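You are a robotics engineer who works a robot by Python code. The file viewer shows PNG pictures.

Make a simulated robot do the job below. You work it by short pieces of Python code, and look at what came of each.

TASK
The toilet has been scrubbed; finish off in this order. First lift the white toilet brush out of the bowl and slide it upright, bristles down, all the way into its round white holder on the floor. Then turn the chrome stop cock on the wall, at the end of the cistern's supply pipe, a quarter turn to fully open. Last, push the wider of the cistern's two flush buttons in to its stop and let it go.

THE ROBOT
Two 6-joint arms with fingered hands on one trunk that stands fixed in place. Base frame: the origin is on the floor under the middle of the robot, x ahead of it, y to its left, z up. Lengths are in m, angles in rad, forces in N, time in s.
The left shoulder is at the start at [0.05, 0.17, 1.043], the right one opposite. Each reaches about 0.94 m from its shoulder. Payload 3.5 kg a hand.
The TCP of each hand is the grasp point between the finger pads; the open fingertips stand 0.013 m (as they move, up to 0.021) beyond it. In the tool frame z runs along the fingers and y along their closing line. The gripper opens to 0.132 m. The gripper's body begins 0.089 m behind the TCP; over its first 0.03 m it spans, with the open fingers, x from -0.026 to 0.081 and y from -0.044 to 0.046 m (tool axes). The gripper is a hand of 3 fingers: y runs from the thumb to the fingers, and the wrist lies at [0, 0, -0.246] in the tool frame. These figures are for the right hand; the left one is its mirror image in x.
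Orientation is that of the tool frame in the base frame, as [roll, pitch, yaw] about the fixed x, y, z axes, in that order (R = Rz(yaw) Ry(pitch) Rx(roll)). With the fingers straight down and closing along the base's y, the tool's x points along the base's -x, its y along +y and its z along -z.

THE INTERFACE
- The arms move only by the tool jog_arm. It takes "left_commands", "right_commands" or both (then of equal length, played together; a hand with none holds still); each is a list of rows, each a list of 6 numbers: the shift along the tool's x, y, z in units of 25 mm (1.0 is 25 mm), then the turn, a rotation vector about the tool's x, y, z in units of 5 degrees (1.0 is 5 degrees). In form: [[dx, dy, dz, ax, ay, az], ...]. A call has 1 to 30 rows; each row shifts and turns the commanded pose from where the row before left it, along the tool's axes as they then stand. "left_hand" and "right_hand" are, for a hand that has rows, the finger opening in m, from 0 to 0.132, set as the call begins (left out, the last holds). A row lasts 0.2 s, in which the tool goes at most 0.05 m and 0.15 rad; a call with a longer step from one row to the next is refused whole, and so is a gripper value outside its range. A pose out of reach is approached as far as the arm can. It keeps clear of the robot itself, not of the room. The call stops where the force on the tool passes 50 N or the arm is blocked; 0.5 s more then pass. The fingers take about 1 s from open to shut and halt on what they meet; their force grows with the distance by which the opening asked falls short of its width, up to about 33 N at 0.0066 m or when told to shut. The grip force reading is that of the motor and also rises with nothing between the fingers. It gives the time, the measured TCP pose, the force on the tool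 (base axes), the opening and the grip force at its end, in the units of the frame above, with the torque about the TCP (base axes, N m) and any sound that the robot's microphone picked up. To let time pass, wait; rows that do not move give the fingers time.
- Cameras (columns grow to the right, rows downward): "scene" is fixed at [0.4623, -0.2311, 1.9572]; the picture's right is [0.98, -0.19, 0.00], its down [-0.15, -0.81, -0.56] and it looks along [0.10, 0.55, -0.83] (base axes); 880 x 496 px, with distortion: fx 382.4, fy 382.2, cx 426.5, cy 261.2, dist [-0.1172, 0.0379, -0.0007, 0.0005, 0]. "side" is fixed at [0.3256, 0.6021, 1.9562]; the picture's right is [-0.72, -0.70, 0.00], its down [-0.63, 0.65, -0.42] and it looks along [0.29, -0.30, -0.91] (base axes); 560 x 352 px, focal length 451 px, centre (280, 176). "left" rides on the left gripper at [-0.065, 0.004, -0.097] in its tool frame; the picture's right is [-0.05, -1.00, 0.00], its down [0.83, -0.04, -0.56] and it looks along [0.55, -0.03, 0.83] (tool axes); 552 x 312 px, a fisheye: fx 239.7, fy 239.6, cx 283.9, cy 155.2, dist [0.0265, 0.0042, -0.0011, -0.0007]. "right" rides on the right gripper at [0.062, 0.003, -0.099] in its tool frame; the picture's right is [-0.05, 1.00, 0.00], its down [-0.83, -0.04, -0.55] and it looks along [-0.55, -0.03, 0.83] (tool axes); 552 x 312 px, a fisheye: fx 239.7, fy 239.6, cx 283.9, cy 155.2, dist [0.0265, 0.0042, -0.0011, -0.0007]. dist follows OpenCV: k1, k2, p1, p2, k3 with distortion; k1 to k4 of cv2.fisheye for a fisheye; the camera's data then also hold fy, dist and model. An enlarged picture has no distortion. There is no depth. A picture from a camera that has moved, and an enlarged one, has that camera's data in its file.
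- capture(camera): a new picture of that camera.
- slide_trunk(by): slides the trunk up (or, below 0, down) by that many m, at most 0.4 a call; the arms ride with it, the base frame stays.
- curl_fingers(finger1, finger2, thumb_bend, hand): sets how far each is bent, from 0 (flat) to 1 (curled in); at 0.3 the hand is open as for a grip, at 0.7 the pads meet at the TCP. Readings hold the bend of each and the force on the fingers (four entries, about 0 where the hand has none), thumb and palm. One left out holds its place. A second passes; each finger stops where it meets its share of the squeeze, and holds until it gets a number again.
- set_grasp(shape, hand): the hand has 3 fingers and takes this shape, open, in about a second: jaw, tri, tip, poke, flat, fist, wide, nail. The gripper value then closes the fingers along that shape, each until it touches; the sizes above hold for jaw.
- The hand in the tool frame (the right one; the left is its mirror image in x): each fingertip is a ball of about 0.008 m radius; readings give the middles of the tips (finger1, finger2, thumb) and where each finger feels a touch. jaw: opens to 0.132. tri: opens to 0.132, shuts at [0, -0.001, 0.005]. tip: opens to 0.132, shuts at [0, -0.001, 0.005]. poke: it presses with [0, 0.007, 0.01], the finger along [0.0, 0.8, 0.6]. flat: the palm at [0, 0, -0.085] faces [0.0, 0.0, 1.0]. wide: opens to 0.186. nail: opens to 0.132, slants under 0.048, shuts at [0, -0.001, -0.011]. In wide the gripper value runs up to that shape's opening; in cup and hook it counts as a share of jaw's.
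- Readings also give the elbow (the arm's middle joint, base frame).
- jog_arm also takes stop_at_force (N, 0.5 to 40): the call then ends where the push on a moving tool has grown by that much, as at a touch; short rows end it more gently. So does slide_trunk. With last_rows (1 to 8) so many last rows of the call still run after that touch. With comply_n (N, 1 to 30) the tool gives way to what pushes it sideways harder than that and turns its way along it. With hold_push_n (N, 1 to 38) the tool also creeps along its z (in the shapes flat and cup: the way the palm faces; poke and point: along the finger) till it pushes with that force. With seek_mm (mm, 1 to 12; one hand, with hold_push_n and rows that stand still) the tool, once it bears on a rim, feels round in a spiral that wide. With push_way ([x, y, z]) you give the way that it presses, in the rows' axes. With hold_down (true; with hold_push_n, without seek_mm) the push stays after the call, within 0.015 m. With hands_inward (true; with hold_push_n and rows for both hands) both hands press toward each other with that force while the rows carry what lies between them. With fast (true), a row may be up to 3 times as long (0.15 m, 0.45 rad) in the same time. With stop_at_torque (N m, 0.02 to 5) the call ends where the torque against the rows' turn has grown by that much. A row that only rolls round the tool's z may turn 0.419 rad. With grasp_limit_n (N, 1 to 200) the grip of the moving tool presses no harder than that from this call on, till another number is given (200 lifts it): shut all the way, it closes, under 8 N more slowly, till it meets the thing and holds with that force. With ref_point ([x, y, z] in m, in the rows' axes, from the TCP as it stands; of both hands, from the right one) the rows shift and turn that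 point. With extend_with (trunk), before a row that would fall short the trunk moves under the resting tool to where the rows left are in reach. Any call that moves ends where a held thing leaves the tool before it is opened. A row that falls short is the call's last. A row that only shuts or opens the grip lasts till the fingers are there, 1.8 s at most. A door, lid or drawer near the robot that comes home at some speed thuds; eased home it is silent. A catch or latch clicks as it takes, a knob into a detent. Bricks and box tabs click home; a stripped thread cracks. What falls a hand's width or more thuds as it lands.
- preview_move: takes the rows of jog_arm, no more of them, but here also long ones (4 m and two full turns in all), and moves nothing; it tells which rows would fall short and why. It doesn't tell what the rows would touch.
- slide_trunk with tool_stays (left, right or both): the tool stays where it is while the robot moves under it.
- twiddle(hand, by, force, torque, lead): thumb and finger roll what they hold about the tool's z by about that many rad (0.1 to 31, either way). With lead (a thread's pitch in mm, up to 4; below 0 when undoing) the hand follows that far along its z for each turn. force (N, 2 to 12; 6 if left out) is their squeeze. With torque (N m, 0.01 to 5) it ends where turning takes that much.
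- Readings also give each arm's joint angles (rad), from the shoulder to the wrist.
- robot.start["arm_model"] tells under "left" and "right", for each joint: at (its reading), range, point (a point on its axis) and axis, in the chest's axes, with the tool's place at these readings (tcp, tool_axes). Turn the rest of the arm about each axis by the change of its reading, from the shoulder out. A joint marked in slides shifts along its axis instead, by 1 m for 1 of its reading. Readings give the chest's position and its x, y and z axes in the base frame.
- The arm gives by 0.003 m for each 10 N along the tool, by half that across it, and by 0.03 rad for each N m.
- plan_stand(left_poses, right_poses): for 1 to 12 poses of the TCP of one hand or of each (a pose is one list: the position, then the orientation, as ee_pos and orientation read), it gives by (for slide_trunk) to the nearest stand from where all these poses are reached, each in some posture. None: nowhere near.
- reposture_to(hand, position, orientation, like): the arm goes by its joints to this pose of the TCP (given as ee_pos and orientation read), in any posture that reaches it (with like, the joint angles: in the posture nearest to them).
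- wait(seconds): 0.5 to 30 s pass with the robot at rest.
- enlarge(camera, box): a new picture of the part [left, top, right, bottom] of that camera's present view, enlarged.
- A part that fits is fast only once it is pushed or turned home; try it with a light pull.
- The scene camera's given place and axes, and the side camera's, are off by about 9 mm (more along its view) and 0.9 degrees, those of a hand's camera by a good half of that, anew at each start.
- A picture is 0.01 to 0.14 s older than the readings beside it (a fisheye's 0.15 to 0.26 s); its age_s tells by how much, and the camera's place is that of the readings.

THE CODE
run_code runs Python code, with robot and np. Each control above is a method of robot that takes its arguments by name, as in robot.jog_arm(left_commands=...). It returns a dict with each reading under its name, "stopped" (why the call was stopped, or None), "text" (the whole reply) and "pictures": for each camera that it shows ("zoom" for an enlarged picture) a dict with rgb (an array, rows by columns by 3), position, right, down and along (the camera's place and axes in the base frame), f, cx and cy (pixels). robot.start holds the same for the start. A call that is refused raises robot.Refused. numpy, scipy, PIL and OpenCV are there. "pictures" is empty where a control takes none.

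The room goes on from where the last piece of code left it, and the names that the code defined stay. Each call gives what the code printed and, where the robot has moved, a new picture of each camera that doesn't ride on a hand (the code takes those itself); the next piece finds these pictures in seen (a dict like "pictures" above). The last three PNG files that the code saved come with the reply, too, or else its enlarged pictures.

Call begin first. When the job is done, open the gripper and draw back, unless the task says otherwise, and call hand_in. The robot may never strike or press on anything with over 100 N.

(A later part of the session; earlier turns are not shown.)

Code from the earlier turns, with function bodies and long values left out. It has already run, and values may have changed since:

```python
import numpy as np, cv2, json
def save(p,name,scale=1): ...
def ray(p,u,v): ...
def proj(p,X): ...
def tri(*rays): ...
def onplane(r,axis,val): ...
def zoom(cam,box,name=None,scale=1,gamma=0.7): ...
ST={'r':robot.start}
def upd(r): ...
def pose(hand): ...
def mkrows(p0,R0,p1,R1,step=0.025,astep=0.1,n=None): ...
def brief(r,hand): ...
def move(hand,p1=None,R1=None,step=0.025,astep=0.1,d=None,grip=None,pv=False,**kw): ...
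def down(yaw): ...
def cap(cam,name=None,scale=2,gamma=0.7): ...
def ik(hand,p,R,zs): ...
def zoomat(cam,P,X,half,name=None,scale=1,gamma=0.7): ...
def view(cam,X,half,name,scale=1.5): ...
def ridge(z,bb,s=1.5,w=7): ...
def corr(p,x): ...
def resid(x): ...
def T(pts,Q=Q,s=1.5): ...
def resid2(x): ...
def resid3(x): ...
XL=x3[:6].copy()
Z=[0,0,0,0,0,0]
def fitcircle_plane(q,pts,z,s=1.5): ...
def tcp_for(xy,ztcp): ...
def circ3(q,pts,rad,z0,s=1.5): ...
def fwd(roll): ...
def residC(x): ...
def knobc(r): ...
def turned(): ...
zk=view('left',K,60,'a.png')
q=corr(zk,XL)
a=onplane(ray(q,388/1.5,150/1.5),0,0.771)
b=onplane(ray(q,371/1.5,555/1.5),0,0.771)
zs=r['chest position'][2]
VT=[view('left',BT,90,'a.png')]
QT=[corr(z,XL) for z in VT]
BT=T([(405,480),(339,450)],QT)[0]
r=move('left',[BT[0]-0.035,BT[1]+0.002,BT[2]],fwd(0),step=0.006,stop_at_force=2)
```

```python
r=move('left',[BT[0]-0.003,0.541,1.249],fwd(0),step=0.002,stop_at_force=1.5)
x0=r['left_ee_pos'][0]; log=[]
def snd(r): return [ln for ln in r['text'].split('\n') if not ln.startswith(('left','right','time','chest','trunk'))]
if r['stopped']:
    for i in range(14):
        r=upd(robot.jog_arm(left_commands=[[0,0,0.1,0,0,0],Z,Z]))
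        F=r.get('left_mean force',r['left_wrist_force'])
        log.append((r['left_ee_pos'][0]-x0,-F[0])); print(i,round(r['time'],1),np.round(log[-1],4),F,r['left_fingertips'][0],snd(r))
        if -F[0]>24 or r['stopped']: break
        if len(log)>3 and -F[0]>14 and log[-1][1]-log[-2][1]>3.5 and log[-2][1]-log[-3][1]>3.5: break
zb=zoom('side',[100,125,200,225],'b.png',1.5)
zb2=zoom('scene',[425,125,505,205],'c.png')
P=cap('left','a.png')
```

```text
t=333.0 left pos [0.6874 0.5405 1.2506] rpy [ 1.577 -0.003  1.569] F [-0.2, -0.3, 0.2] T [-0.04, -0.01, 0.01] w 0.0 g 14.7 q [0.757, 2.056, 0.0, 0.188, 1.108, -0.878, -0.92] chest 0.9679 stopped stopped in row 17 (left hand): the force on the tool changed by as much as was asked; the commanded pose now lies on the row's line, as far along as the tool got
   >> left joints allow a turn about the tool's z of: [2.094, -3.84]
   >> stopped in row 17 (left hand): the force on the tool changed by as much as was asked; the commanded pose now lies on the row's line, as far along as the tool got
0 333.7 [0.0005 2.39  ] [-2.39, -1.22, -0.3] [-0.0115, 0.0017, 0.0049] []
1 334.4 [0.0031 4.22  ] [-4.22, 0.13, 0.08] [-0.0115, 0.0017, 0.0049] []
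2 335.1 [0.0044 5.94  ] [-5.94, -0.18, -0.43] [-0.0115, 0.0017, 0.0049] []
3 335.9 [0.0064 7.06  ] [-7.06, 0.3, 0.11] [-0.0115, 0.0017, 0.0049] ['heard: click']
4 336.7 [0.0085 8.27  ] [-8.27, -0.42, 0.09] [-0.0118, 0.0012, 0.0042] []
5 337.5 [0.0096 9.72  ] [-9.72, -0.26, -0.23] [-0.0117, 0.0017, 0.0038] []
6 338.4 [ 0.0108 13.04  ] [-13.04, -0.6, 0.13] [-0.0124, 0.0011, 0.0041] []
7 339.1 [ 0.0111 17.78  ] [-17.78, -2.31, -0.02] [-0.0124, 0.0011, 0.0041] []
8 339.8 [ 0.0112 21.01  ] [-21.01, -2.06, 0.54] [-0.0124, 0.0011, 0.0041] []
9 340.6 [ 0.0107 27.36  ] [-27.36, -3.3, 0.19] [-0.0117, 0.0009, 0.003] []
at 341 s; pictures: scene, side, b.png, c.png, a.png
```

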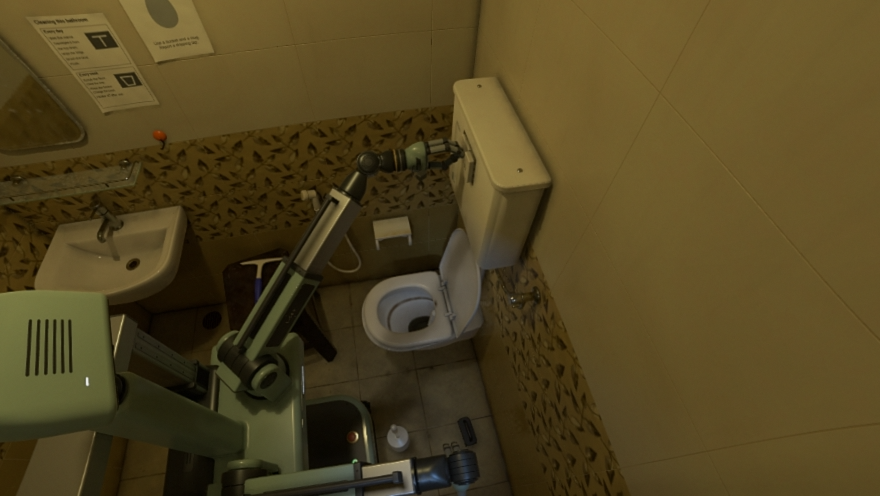

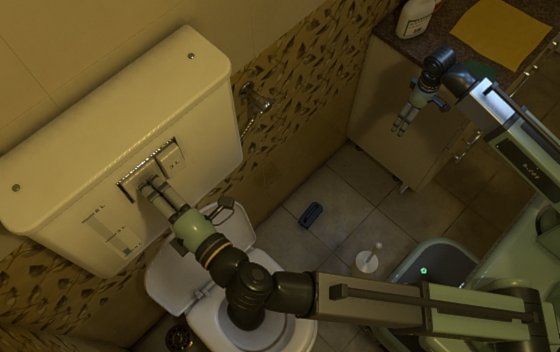

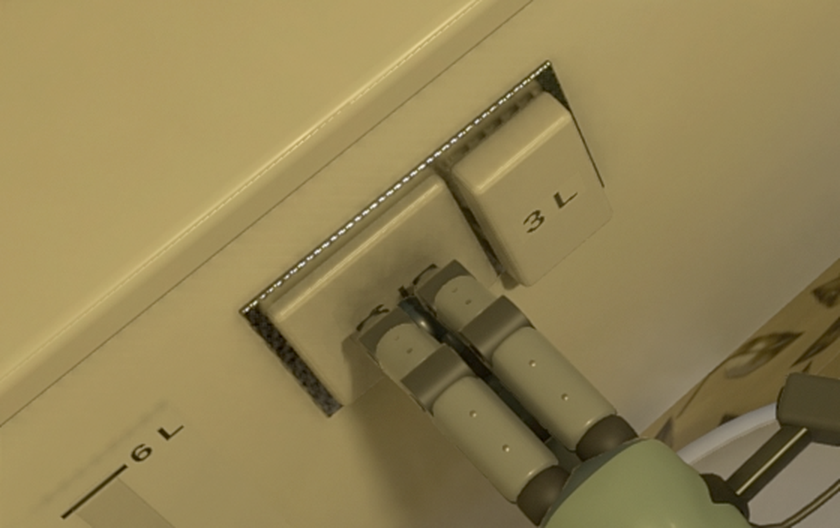

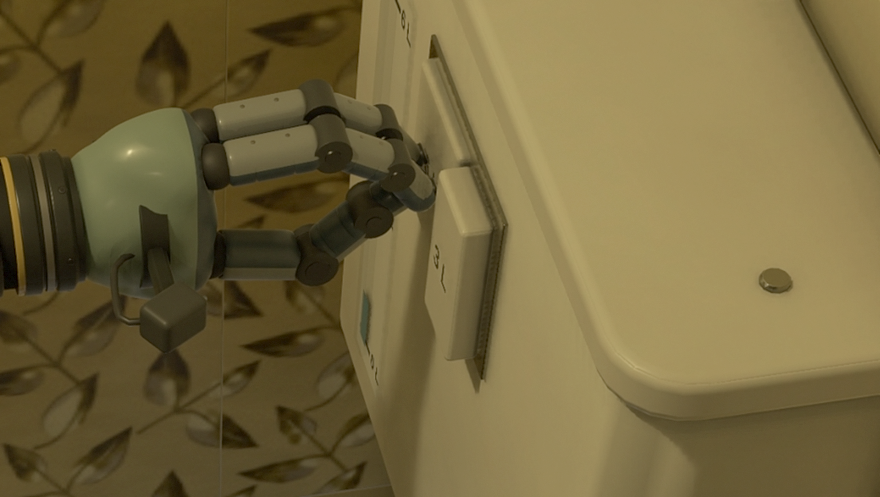

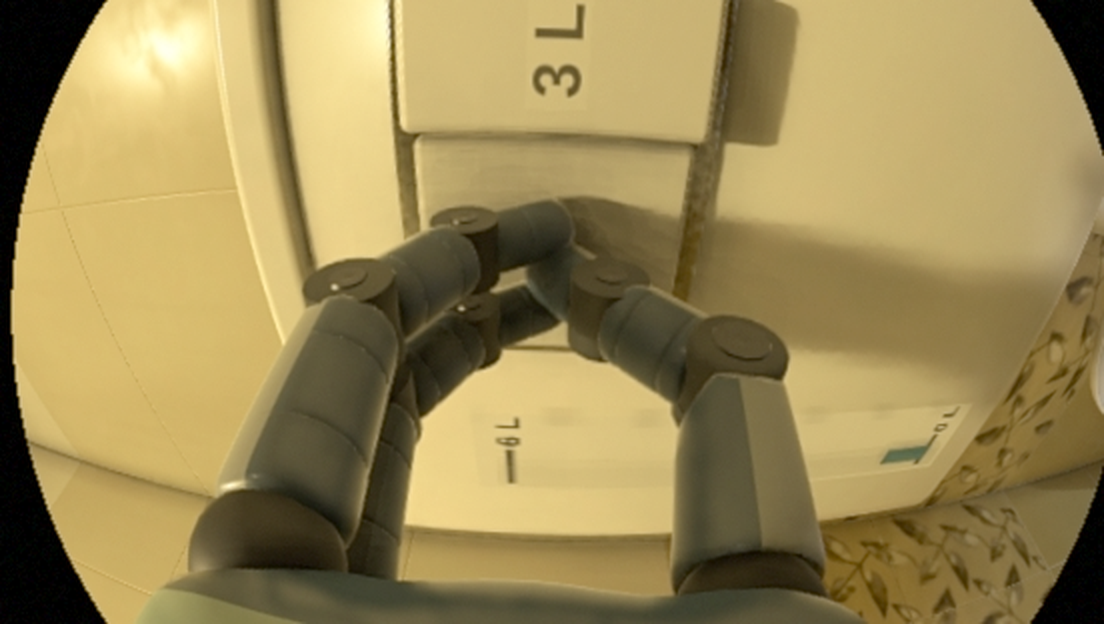

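```python
r=upd(robot.jog_arm(left_commands=[[0,0,-0.25,0,0,0]]*6+[[0,0,-0.6,0,0,0]]*5)); brief(r,'left')
r=upd(robot.jog_arm(left_commands=[Z]*6,left_hand=0.13,grasp_limit_n=200)); brief(r,'left')
zb=zoom('side',[70,125,210,265],'a.png',1.5)
r=move('left',[0.58,0.40,1.20],fwd(0),step=0.025)
r=upd(robot.wait(seconds=20)); print(snd(r))
zb=zoom('side',[70,125,210,265],'b.png',1.5)
```

```text
t=343.3 left pos [0.5997 0.5397 1.251 ] rpy [ 1.576 -0.007  1.57 ] F [0.3, 0.1, -0.1] T [0.0, 0.03, 0.03] w 0.0 g 15.0 q [0.883, 2.107, 0.0, 0.136, 1.169, -0.997, -0.918] chest 0.9696 stopped None
   >> left joints allow a turn about the tool's z of: [2.094, -3.84]
t=345.4 left pos [0.5998 0.5396 1.2512] rpy [ 1.576 -0.005  1.57 ] F [0.1, 0.4, -0.3] T [-0.02, 0.0, 0.01] w 0.1299 g 0.1 q [0.883, 2.107, 0.0, 0.136, 1.169, -0.998, -0.918] chest 0.9696 stopped None
   >> left joints allow a turn about the tool's z of: [2.094, -3.84]
t=347.3 left pos [0.5795 0.3999 1.1992] rpy [ 1.566 -0.003  1.571] F [-0.9, -0.6, 0.4] T [-0.03, 0.01, -0.01] w 0.1299 g 0.1 q [0.681, 2.135, 0.0, 0.01, 0.991, -0.85, -0.789] chest 0.9696 stopped None
   >> left joints allow a turn about the tool's z of: [2.094, -3.665]
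[]
at 367 s; pictures: scene, side, a.png, b.png
```

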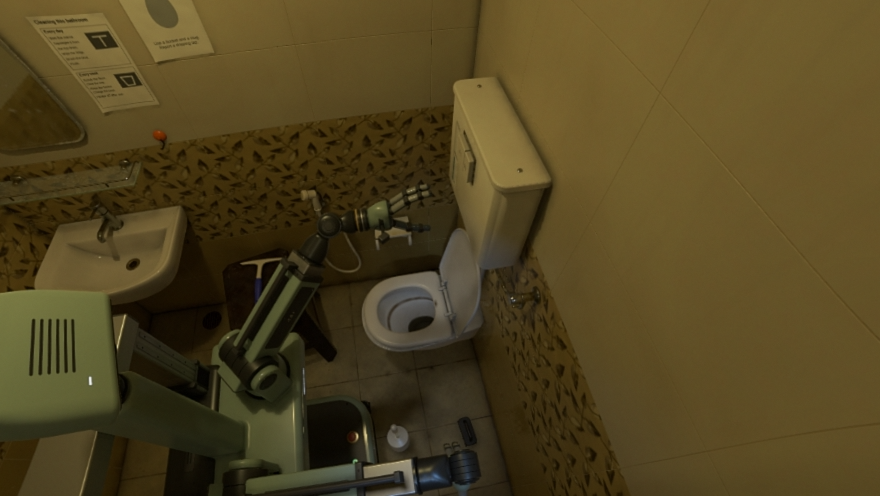

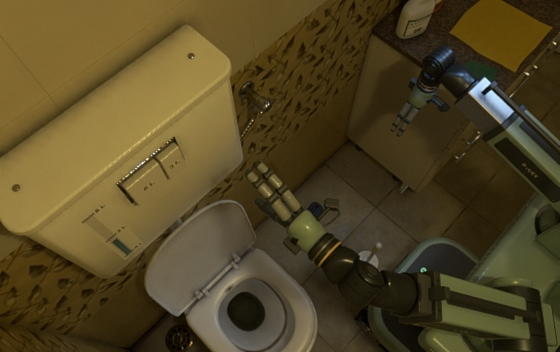

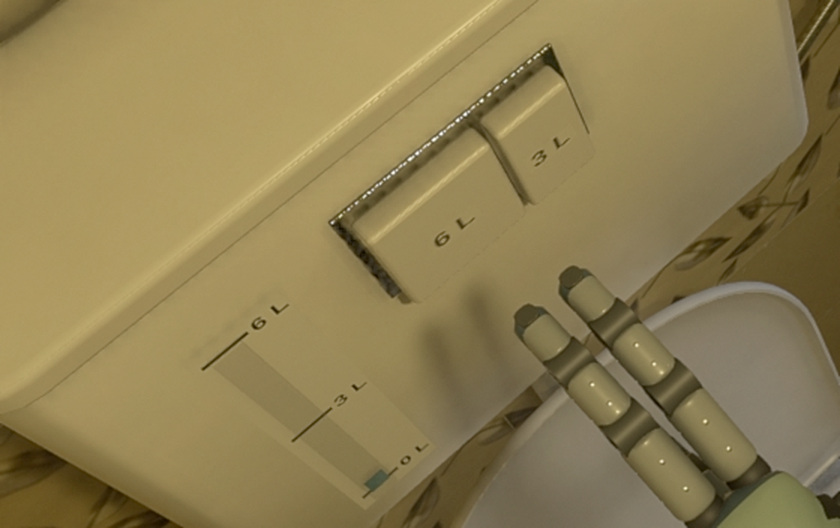

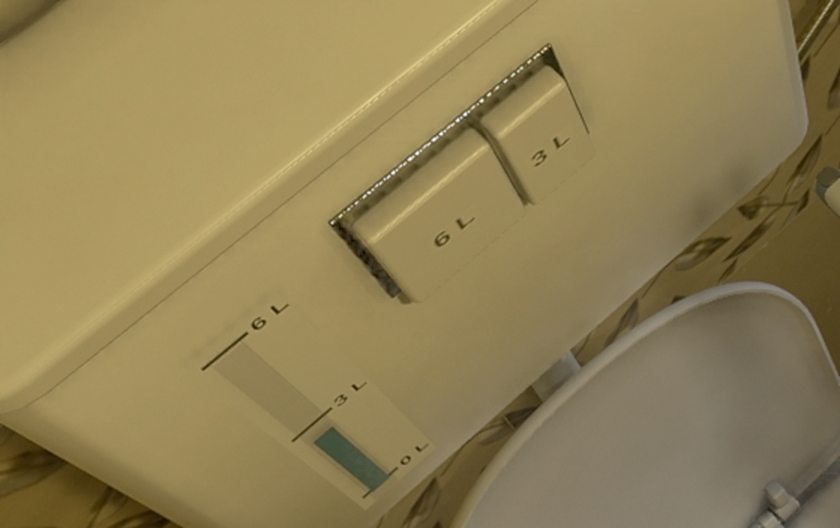

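```python
zs=ST['r']['chest position'][2]
print(ik('left',[0.50,0.28,0.85],down(90),zs))
move('left',[0.50,0.28,0.85],down(90),step=0.025,astep=0.09,pv=True)
rows=mkrows(*pose('left'),[0.50,0.28,0.85],down(90),0.025,0.09)
if 'every row' in robot.preview_move(left_commands=rows)['text']:
    move('left',[0.50,0.28,0.85],down(90),step=0.025,astep=0.09)
r=upd(robot.wait(seconds=30)); r=upd(robot.wait(seconds=15)); print(snd(r))
zb=zoom('side',[60,60,300,270],'a.png',1.7)
zb=zoom('scene',[340,400,500,470],'b.png',1)
zc=zoom('scene',[490,265,560,325],'c.png')
```

```text
{'L': np.float64(0.48), 'el': np.float64(15.3), 'pan': np.float64(13.7), 'pitch': np.float64(105.3), 'ok': True}
left hand would fall short: row 5 (row 5: joint 3 at its end (1 is at the shoulder); short by 0.023 m and 0.087 rad; another posture of the arm reaches the last pose; with extend_with the robot looks for a place from which the rows are in reach)
left fingertips at the last pose, as now bent (base frame): [[0.573, 0.266, 0.846], [0.573, 0.29, 0.846], [0.426, 0.278, 0.847]]
[]
at 412 s; pictures: scene, side, a.png, b.png, c.png
```

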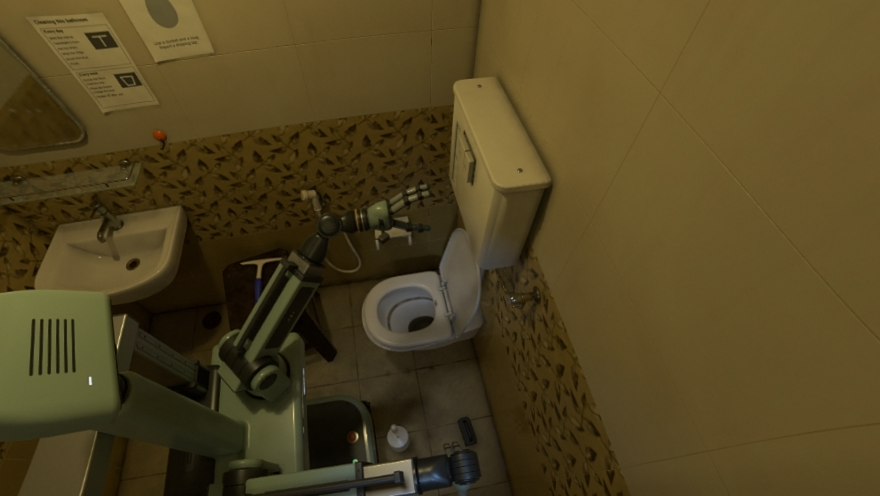

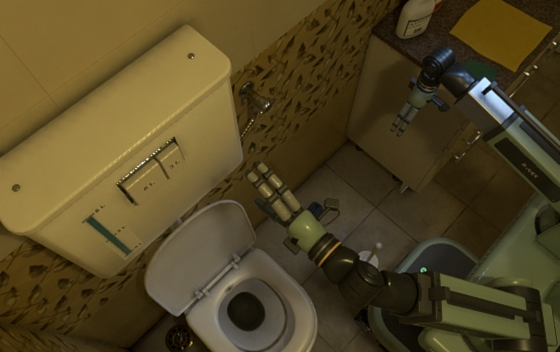

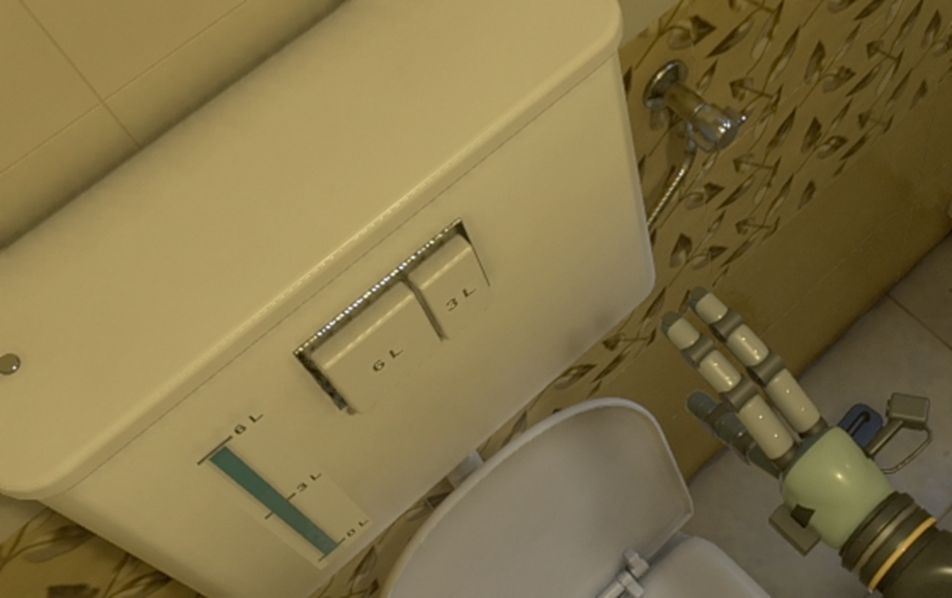

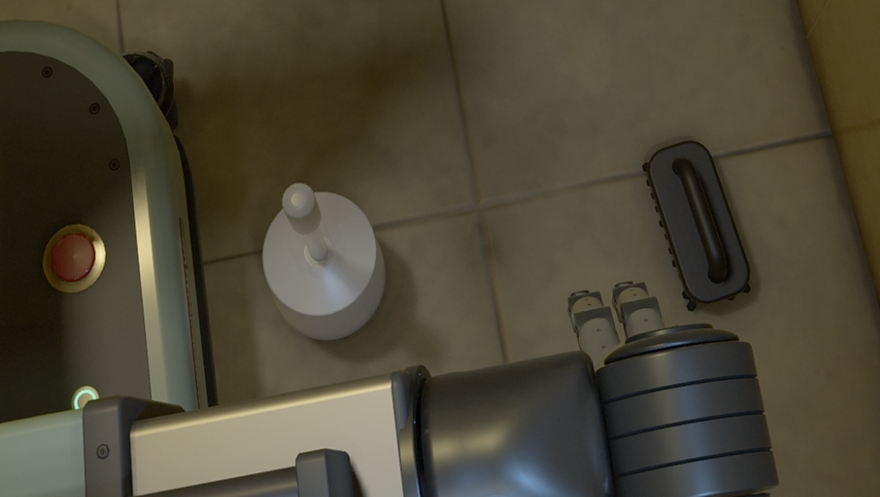

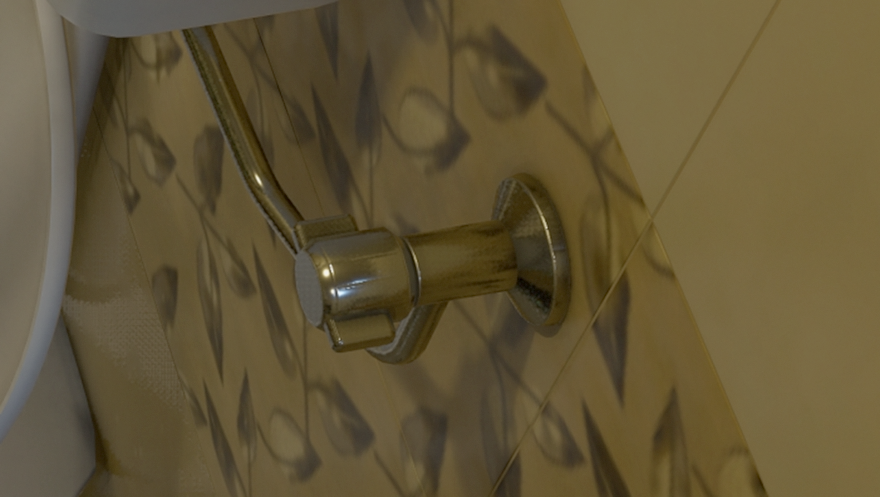

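```python
print(ik('left',[0.52,0.47,1.22],fwd(0),zs))
r=move('left',[0.52,0.47,1.22],fwd(0),step=0.02)
brief(r,'right')
```

```text
{'L': np.float64(0.45), 'el': np.float64(33.8), 'pan': np.float64(53.3), 'pitch': np.float64(60.2), 'ok': True}
t=413.7 left pos [0.5211 0.4695 1.2212] rpy [1.568 0.007 1.569] F [0.6, 0.4, -1.0] T [0.02, 0.0, -0.02] w 0.1299 g 0.1 q [0.927, 2.164, 0.0, 0.031, 1.176, -1.049, -0.866] chest 0.9696 stopped None
   >> left joints allow a turn about the tool's z of: [2.094, -3.84]
t=413.7 right pos [ 0.5495 -0.1889  0.8161] rpy [-3.141 -0.003  3.136] F [-0.1, -0.9, 0.0] T [-0.02, 0.01, 0.02] w 0.1318 g 0.1 q [0.038, 1.756, 0.0, 0.089, 0.0, -1.758, -1.604] chest 0.9696 stopped None
   >> left joints allow a turn about the tool's z of: [2.094, -3.84]
at 414 s; pictures: scene, side
```

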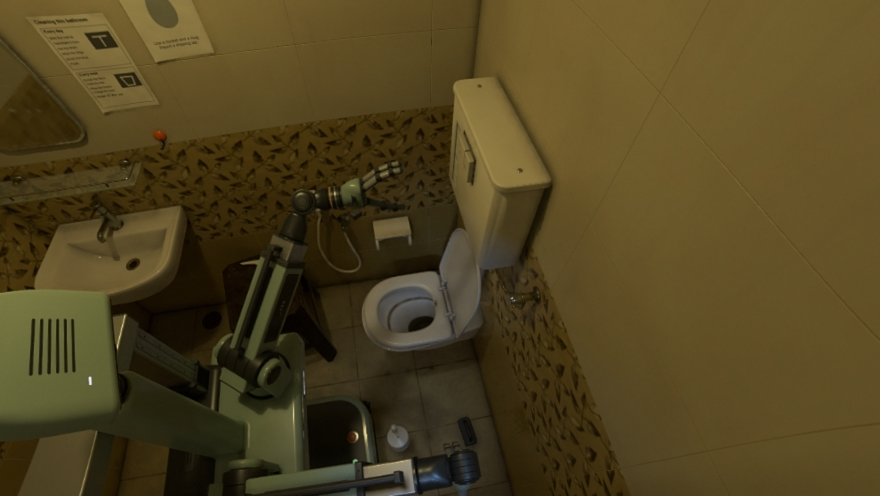

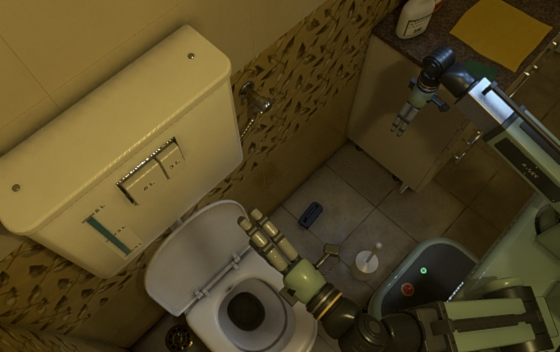

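Request:
hand_in()

```text
Handed in.
```

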